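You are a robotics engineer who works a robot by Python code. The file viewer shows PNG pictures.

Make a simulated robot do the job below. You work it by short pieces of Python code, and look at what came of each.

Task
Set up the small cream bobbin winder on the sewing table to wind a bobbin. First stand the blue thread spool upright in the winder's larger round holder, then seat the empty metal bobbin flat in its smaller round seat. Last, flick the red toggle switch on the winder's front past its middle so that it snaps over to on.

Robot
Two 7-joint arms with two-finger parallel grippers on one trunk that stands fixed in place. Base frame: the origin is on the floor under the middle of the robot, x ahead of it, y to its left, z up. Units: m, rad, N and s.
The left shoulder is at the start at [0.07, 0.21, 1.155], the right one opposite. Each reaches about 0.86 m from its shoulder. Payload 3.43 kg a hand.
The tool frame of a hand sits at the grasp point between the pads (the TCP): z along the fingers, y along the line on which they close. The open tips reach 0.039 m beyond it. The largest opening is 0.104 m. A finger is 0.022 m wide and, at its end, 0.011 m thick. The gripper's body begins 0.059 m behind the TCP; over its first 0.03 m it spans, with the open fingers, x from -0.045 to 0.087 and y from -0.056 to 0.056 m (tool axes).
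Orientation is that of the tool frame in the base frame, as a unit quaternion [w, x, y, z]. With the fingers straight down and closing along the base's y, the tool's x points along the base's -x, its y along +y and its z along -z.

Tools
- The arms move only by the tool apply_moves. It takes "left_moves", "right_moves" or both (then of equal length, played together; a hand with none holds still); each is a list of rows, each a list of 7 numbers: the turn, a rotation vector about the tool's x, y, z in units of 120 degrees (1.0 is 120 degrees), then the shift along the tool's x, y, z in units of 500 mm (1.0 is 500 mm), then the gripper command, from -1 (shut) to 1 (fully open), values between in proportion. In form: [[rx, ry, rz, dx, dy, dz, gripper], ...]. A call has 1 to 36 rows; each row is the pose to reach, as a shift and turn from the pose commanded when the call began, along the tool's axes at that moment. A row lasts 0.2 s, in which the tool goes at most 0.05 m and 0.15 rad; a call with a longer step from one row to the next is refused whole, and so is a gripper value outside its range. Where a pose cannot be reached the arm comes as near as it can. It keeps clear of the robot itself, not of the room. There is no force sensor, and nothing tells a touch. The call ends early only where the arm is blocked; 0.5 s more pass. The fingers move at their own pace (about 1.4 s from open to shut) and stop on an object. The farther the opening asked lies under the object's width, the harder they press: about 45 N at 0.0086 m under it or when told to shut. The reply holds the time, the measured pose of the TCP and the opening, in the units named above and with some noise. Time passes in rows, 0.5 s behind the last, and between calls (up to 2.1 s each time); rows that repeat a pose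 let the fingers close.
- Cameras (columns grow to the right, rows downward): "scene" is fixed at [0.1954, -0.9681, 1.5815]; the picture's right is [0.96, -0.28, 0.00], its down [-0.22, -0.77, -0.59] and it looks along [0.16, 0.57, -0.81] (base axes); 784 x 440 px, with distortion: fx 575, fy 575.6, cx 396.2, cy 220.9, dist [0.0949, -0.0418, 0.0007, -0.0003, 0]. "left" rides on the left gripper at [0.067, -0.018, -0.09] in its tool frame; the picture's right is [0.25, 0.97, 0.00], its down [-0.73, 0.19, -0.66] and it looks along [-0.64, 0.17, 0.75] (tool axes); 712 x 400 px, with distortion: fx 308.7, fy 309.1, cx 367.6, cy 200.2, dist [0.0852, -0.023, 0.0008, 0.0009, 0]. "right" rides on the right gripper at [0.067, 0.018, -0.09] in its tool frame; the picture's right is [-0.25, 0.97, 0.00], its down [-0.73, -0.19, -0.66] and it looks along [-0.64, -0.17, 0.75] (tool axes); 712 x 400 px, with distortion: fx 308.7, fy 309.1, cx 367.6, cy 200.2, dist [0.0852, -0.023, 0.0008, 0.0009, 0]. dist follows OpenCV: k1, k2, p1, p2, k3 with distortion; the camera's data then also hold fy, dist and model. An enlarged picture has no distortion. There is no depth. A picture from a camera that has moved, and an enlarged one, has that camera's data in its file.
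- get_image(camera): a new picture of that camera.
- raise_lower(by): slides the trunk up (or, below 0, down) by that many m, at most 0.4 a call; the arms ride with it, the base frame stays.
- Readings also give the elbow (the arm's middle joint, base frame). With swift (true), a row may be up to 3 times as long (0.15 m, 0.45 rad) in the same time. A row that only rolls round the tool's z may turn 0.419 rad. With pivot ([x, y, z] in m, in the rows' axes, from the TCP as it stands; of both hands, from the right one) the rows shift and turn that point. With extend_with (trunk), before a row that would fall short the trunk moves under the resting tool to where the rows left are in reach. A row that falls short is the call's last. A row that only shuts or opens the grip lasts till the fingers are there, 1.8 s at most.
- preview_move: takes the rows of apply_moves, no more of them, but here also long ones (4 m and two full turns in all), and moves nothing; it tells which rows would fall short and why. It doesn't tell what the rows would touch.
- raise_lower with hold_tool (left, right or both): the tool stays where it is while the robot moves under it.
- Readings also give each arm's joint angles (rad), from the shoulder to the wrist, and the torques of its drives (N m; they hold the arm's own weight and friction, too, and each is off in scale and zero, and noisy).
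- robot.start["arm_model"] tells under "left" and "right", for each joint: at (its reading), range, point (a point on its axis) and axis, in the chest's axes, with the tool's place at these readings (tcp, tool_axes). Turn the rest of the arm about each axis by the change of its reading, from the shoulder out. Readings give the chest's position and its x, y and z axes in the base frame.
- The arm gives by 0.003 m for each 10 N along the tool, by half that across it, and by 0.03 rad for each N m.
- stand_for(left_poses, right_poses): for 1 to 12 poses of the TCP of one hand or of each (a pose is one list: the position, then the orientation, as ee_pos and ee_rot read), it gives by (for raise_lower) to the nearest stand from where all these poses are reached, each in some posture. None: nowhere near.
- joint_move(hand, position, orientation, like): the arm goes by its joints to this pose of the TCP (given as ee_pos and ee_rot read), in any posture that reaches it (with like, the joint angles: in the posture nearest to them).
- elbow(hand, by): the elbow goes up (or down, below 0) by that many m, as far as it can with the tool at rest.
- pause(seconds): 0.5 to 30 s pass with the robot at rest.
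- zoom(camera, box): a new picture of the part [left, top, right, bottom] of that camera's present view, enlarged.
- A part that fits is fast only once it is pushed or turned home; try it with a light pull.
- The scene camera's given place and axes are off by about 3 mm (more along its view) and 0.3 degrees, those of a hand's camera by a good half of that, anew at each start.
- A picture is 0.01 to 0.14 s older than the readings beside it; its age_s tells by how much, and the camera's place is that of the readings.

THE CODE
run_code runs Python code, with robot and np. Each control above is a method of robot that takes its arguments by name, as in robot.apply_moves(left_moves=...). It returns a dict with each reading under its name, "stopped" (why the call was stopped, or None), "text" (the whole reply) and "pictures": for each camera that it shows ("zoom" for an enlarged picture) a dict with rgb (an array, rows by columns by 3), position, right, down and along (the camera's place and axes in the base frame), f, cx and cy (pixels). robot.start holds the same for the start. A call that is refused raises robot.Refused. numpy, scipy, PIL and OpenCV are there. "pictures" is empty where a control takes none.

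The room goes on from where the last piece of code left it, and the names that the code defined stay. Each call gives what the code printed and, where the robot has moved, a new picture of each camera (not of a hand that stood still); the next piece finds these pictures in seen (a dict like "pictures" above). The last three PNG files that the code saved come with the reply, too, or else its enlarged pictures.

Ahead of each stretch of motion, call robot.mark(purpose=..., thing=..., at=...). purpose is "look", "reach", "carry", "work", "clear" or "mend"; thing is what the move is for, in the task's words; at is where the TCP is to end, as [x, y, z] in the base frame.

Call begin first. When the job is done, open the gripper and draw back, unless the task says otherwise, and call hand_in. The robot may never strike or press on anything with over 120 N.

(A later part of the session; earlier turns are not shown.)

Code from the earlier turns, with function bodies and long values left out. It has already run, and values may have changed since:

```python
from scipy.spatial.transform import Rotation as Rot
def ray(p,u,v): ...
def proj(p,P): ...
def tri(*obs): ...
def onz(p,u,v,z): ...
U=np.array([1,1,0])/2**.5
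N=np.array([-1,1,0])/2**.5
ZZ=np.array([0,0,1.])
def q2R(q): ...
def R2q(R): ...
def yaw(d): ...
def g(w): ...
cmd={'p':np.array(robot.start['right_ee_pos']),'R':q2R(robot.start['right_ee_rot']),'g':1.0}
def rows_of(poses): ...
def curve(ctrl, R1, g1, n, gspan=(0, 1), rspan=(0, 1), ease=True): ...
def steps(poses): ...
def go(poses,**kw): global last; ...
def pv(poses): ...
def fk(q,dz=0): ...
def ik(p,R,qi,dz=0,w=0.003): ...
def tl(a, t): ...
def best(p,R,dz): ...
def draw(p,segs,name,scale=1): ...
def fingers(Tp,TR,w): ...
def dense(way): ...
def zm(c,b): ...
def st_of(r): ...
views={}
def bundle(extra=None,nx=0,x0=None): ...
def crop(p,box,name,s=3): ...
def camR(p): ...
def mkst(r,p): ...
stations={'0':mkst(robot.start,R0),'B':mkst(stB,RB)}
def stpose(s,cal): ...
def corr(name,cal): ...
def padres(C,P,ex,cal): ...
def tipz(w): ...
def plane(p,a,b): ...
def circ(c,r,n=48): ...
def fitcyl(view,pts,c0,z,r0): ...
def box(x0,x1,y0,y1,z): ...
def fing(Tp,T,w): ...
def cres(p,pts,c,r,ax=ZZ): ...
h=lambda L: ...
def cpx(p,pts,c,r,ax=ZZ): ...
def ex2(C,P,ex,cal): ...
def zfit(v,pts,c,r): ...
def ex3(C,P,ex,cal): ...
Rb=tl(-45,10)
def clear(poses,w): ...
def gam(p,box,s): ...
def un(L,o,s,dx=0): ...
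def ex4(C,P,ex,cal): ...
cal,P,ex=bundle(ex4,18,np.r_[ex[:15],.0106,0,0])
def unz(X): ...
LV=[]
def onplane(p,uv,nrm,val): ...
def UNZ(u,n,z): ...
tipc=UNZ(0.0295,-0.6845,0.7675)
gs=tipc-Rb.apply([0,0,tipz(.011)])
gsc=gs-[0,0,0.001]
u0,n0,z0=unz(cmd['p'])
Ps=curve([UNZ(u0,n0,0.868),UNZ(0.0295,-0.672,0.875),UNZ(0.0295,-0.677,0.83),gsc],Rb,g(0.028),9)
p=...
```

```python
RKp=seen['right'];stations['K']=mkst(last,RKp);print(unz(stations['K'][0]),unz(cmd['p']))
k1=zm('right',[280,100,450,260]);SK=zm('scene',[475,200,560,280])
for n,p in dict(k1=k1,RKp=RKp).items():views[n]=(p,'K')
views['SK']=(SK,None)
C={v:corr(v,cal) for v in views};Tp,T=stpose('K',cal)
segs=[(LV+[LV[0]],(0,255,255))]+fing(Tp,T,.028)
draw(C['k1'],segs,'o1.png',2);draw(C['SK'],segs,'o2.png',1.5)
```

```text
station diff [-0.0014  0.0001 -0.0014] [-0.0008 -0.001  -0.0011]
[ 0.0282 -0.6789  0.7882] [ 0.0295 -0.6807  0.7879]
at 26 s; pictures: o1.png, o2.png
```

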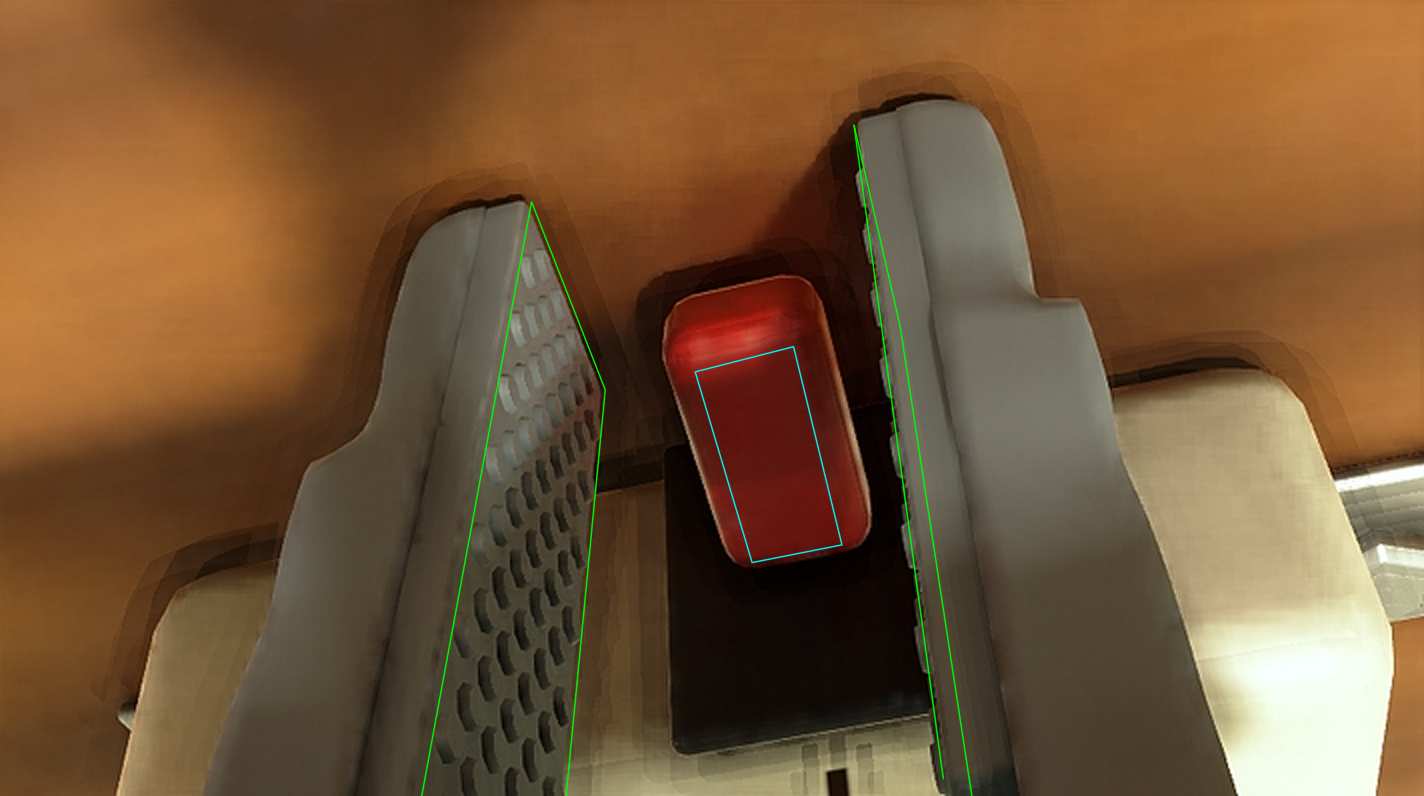

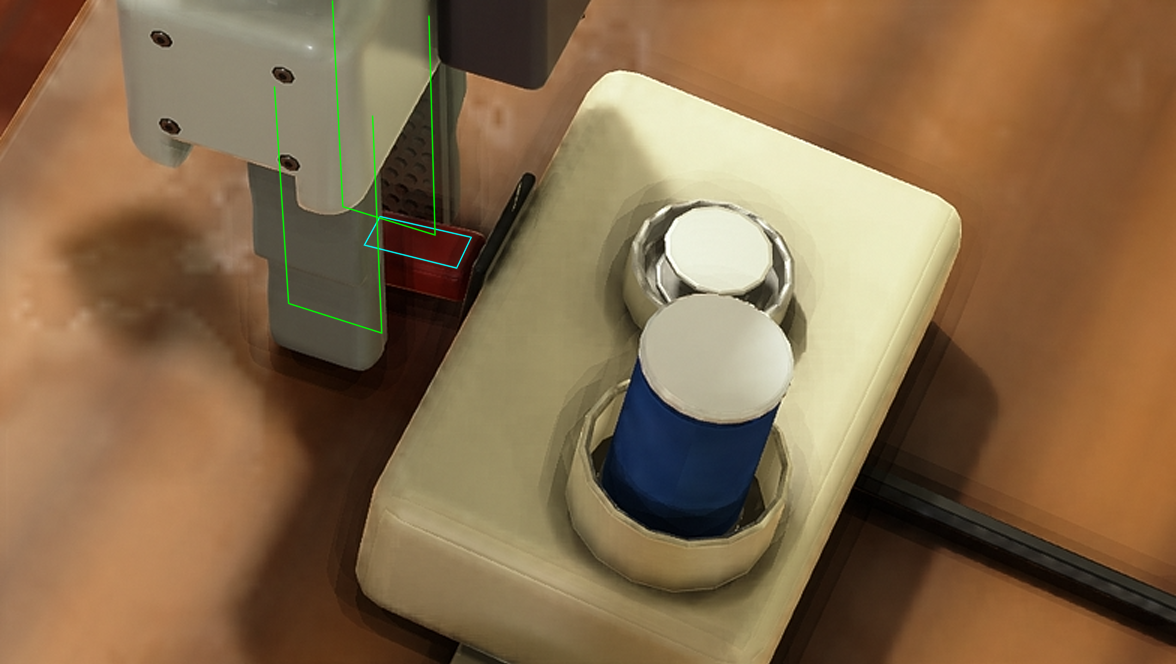

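```python
p=cmd['p']+0.0009*U-0.0005*N
robot.mark(purpose='work',thing='red toggle switch',at=(p+[0,0,0.013]).tolist())
gg=g(0.0085)
Pf=[(p,Rb,g(0.024)),(p,Rb,gg),(p+UNZ(0,0.0006,0.004),Rb,gg),(p+UNZ(0,0.0008,0.009),Rb,gg),(p+UNZ(0,0.0002,0.013),Rb,gg)]
r=go(Pf)
l1=zm('right',[280,100,450,260]);SL=zm('scene',[475,200,560,280])
```

```text
stopped None t 27.5 pos [0.5021, -0.4588, 0.7988] err [-0.001   0.0013 -0.0021] rot err [0.0112 0.0096 0.001 ] w 0.0138
q [-0.878, 2.229, 0.525, 1.691, -1.042, 0.183, 3.011] tq [20.48, 8.05, 6.63, -2.9, -0.45, -1.33, -0.13] elbow [0.2606, -0.4796, 1.1606] chest [0.0049, -0.0021, 1.0345]
at 28 s; pictures: scene, right, 090_zoom.png, 091_zoom.png
```

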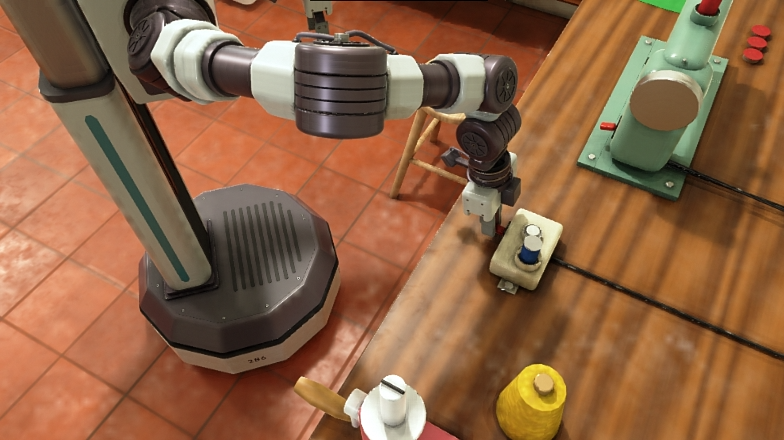

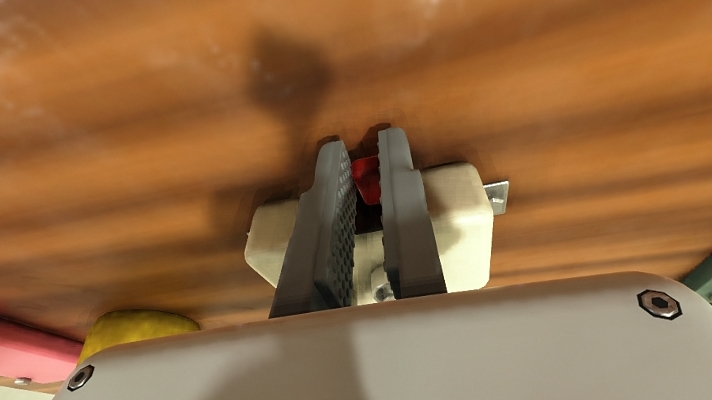

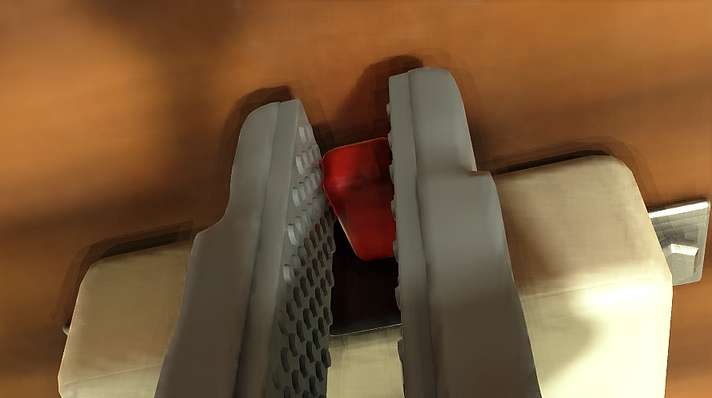

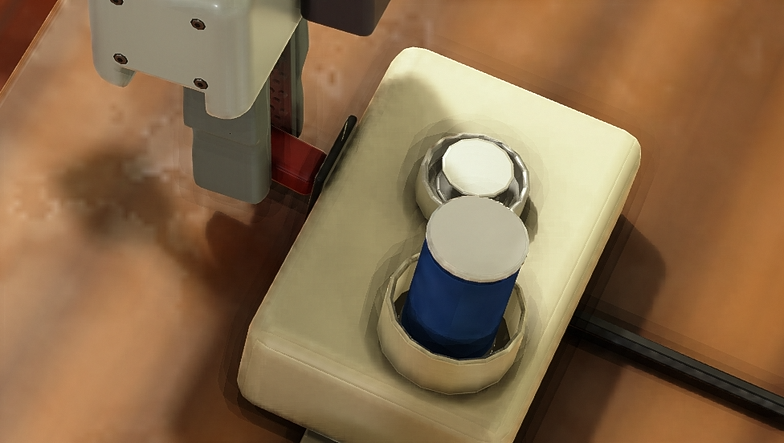

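```python
RLp=seen['right'];stations['L']=mkst(last,RLp)
views['l1']=(l1,'L');SM=zm('scene',[484,216,516,246]);views['SM']=(SM,None)
C={v:corr(v,cal) for v in views}
piv=UNZ(0.0295,-0.7048,0.7778)
def lever(d):
    Rr=Rot.from_rotvec(U*np.radians(d+16.7));Q=piv+Rr.apply(np.array(LV+[LV[0]])-piv);return Q
print(unz(lever(17)[0]))
segs=[(lever(0),(0,255,255)),(lever(17),(0,255,0))]
draw(C['SM'],segs,'o1.png',1.5);draw(C['l1'],segs,'o2.png',2)
```

```text
station diff [-0.0004 -0.0004 -0.0004] [-0.0005  0.0021 -0.0015]
[ 0.0254 -0.6857  0.7882]
at 30 s; pictures: o1.png, o2.png
```

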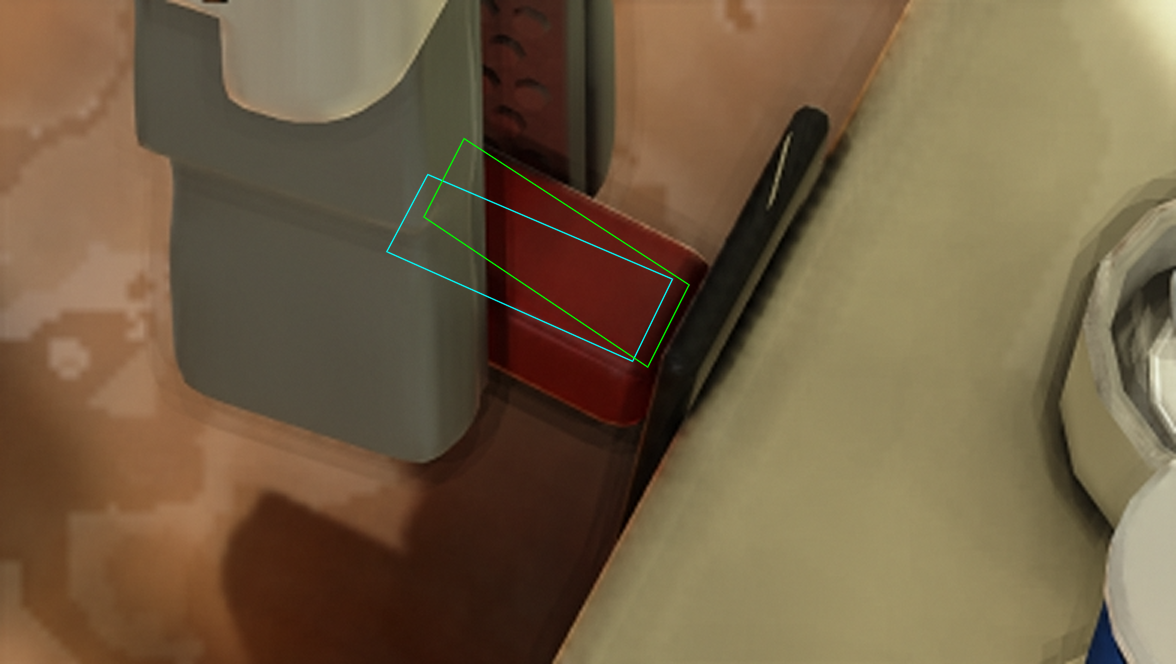

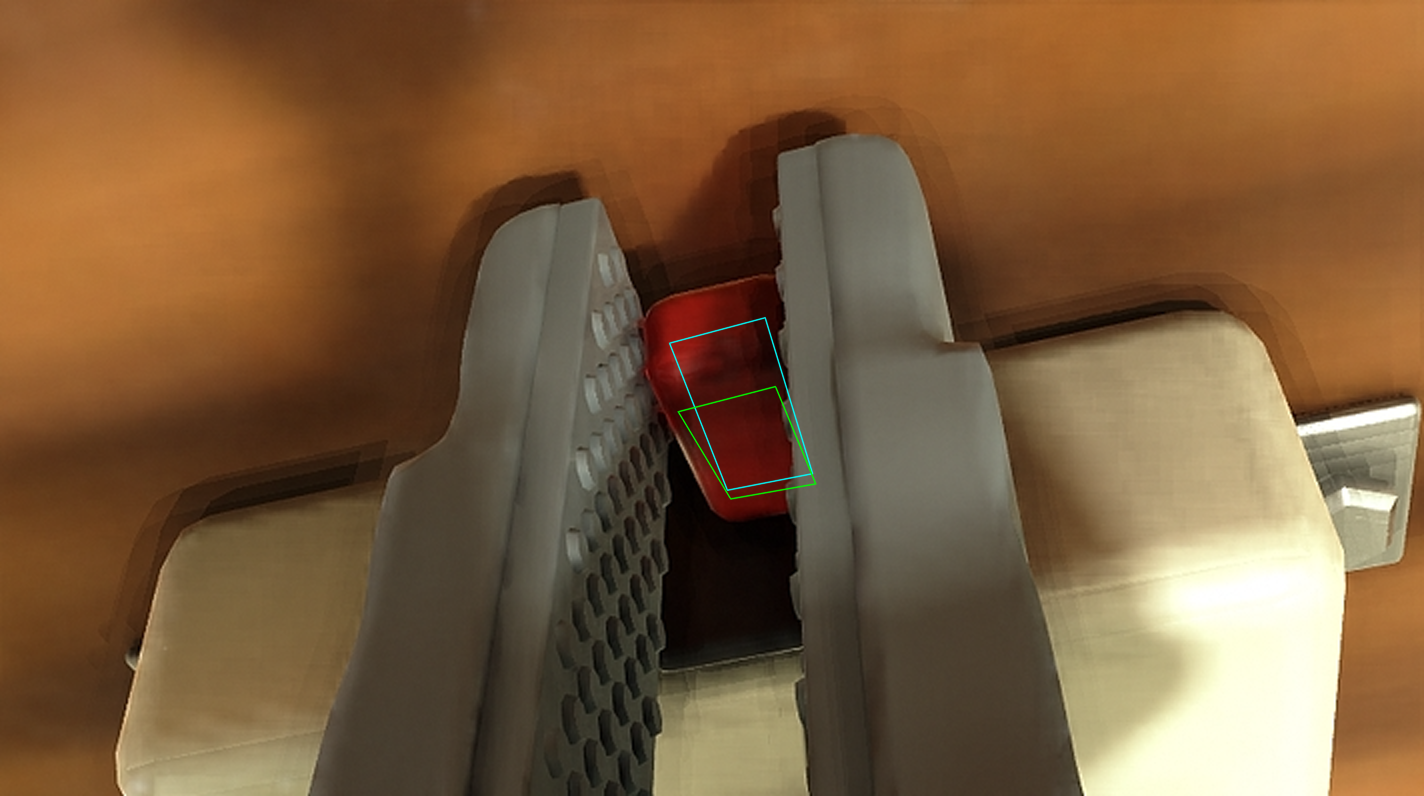

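```python
p=cmd['p']+UNZ(0,-0.0008,0.004)
robot.mark(purpose='work',thing='red toggle switch',at=p.tolist())
r=go([(cmd['p']+UNZ(0,-0.0004,0.0025),Rb,gg),(p,Rb,gg),(p,Rb,g(0.032))])
RMp=r['pictures'].get('right') or robot.get_image(camera='right')['pictures']['right']
SN=zm('scene',[484,216,516,246]);views['SN']=(SN,None)
stations['M']=mkst(last,RMp);m1=zm('right',[280,100,450,260]);views['m1']=(m1,'M')
C={v:corr(v,cal) for v in views}
draw(C['SN'],segs,'o1.png',1.5);draw(C['m1'],segs,'o2.png',2)
```

```text
stopped None t 31.1 pos [0.5036, -0.4598, 0.8068] err [-0.      0.0008  0.0019] rot err [0.0027 0.0001 0.0029] w 0.0319
q [-0.86, 2.231, 0.525, 1.693, -1.051, 0.18, 3.011] tq [16.61, 7.96, 5.64, -1.23, -0.09, -0.34, -0.03] elbow [0.261, -0.48, 1.1661] chest [0.0036, -0.0024, 1.0347]
station diff [-0.     -0.0002 -0.0001] [-0.0012 -0.0025 -0.003 ]
at 31 s; pictures: scene, right, o1.png, o2.png
```

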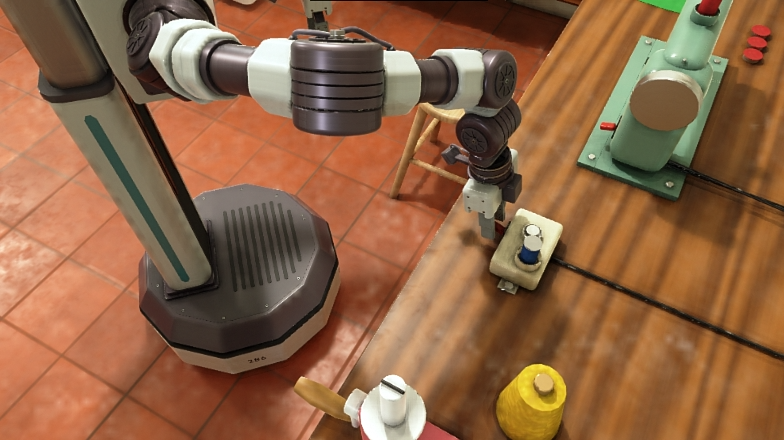

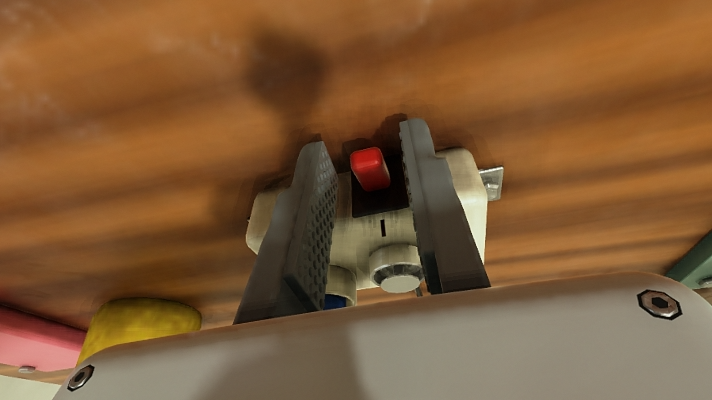

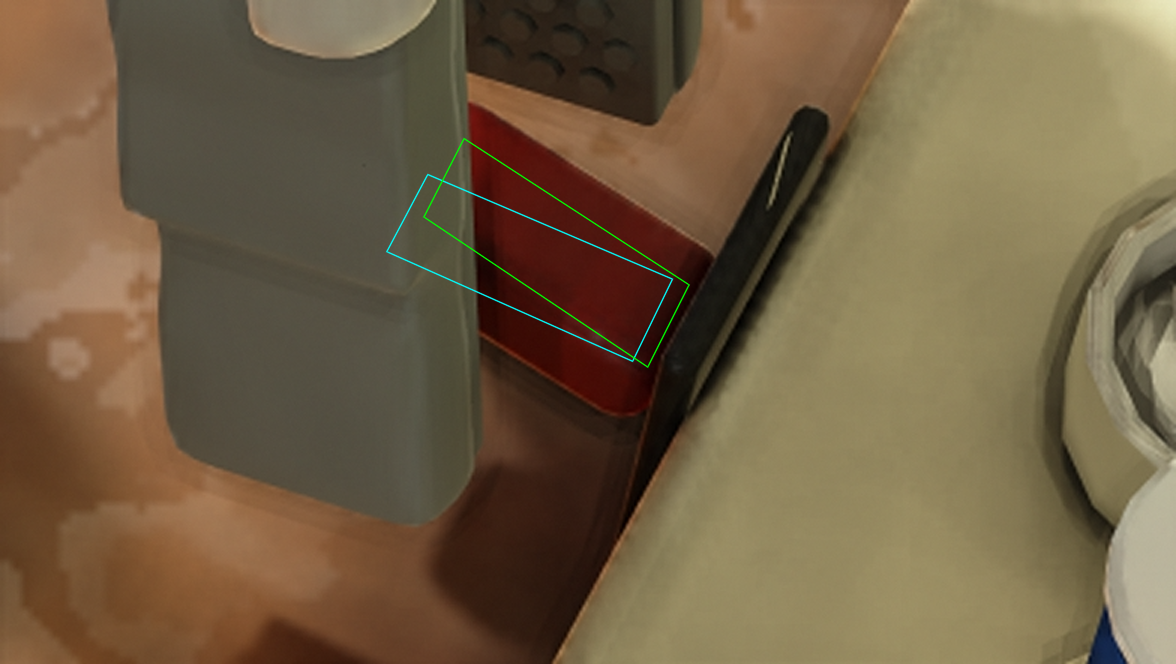

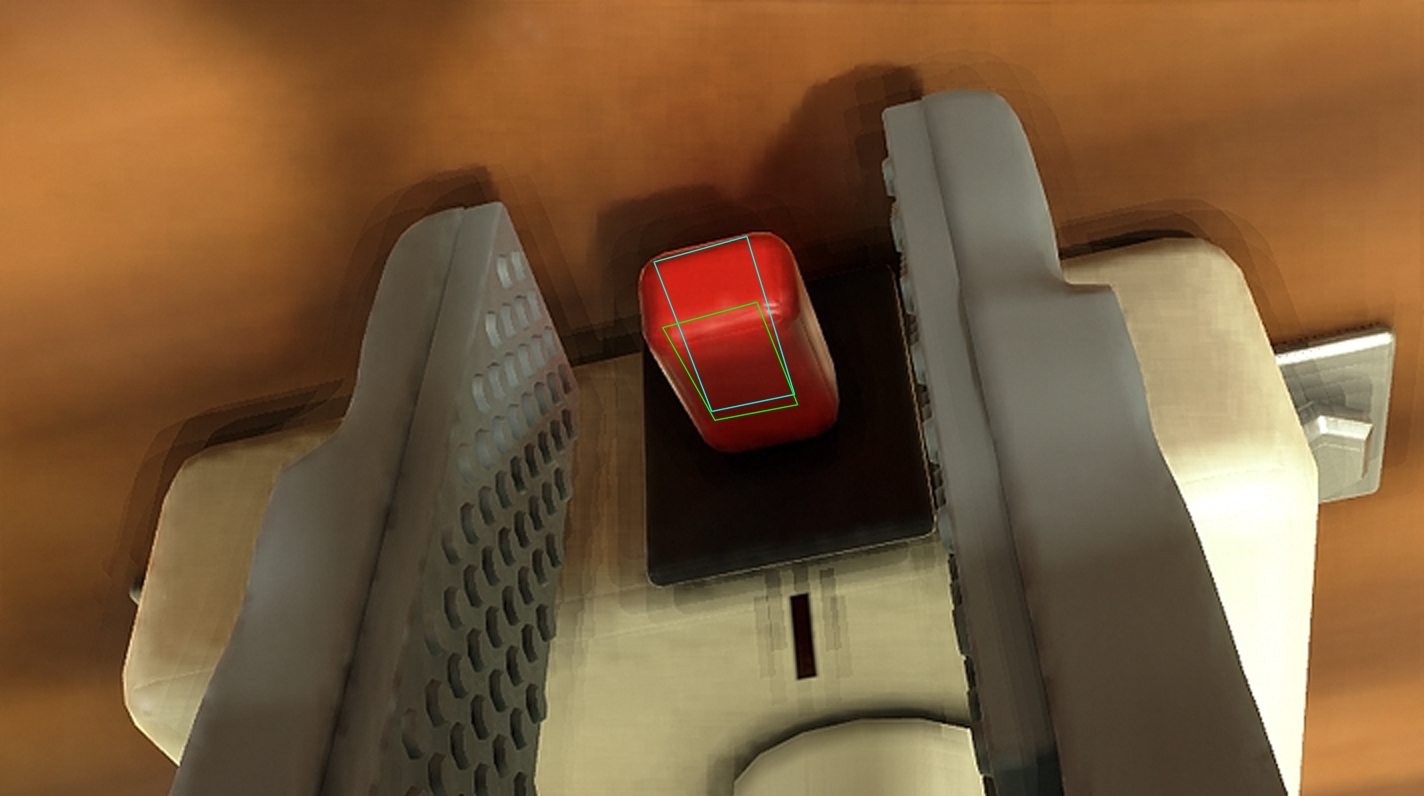

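```python
p0=cmd['p'].copy();end=p0+UNZ(0,0.06,0.14)
Pr=curve([p0+UNZ(0,0.012,0.06),end],tl(-38,10),1.0,8,gspan=(0.25,1.0),rspan=(0.3,1))
t=robot.preview_move(right_moves=rows_of(Pr))['text'];print(t)
if 'every row' in t:
    robot.mark(purpose='clear',thing='red toggle switch',at=end.tolist())
    r=go(Pr)
    zm('scene',[478,200,574,300]);zm('right',[270,90,480,290]);zm('scene',[280,300,600,440])
```

```text
every row is in reach
stopped None t 35.8 pos [0.4597, -0.4176, 0.9462] err [-0.0015  0.0006  0.0013] rot err [ 0.0013 -0.0038  0.0029] w 0.1042
q [-0.459, 2.278, 0.527, 1.887, -1.269, 0.393, 2.991] tq [12.61, 9.93, 5.32, -2.58, -0.1, -0.15, -0.06] elbow [0.2023, -0.469, 1.2408] chest [0.0038, -0.0014, 1.0369]
at 36 s; pictures: scene, right, 101_zoom.png, 102_zoom.png, 103_zoom.png
```

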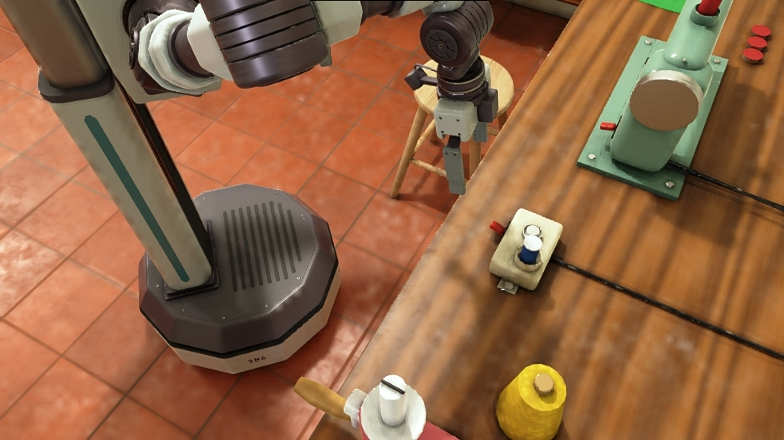

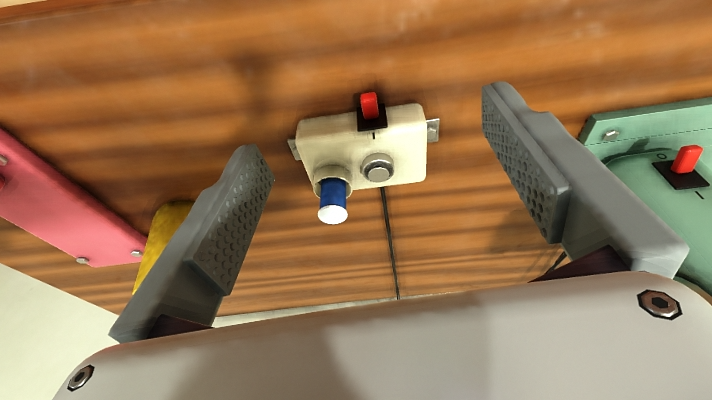

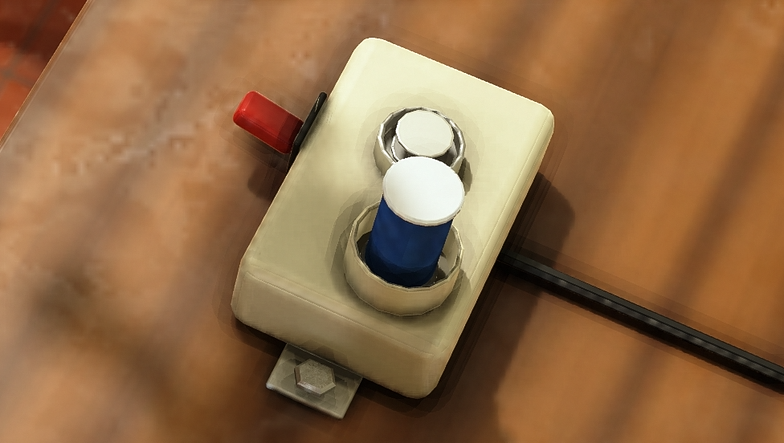

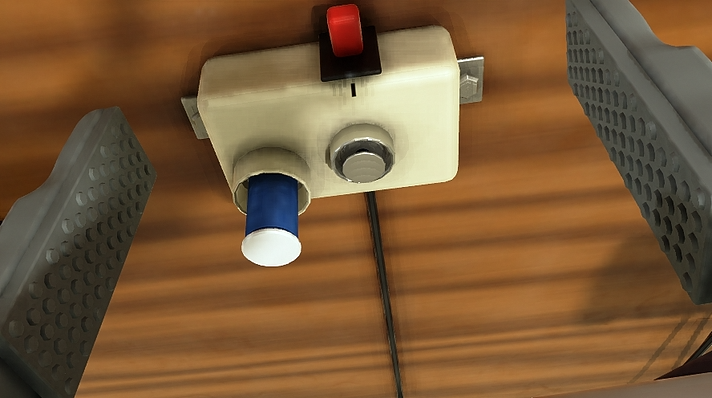

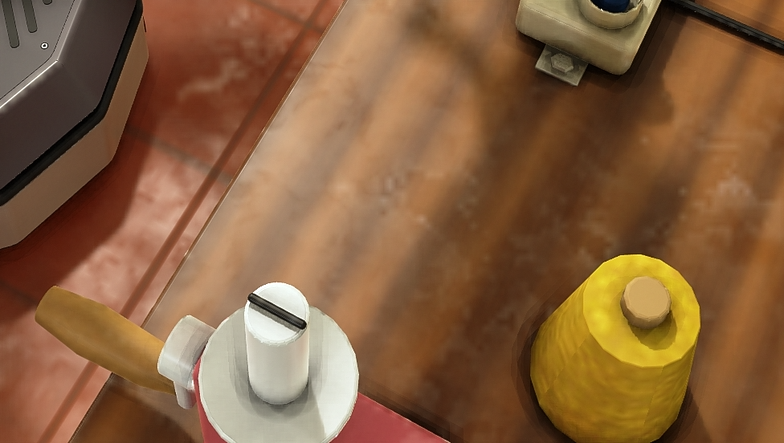

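Request:
hand_in()

```text
Handed in.
```

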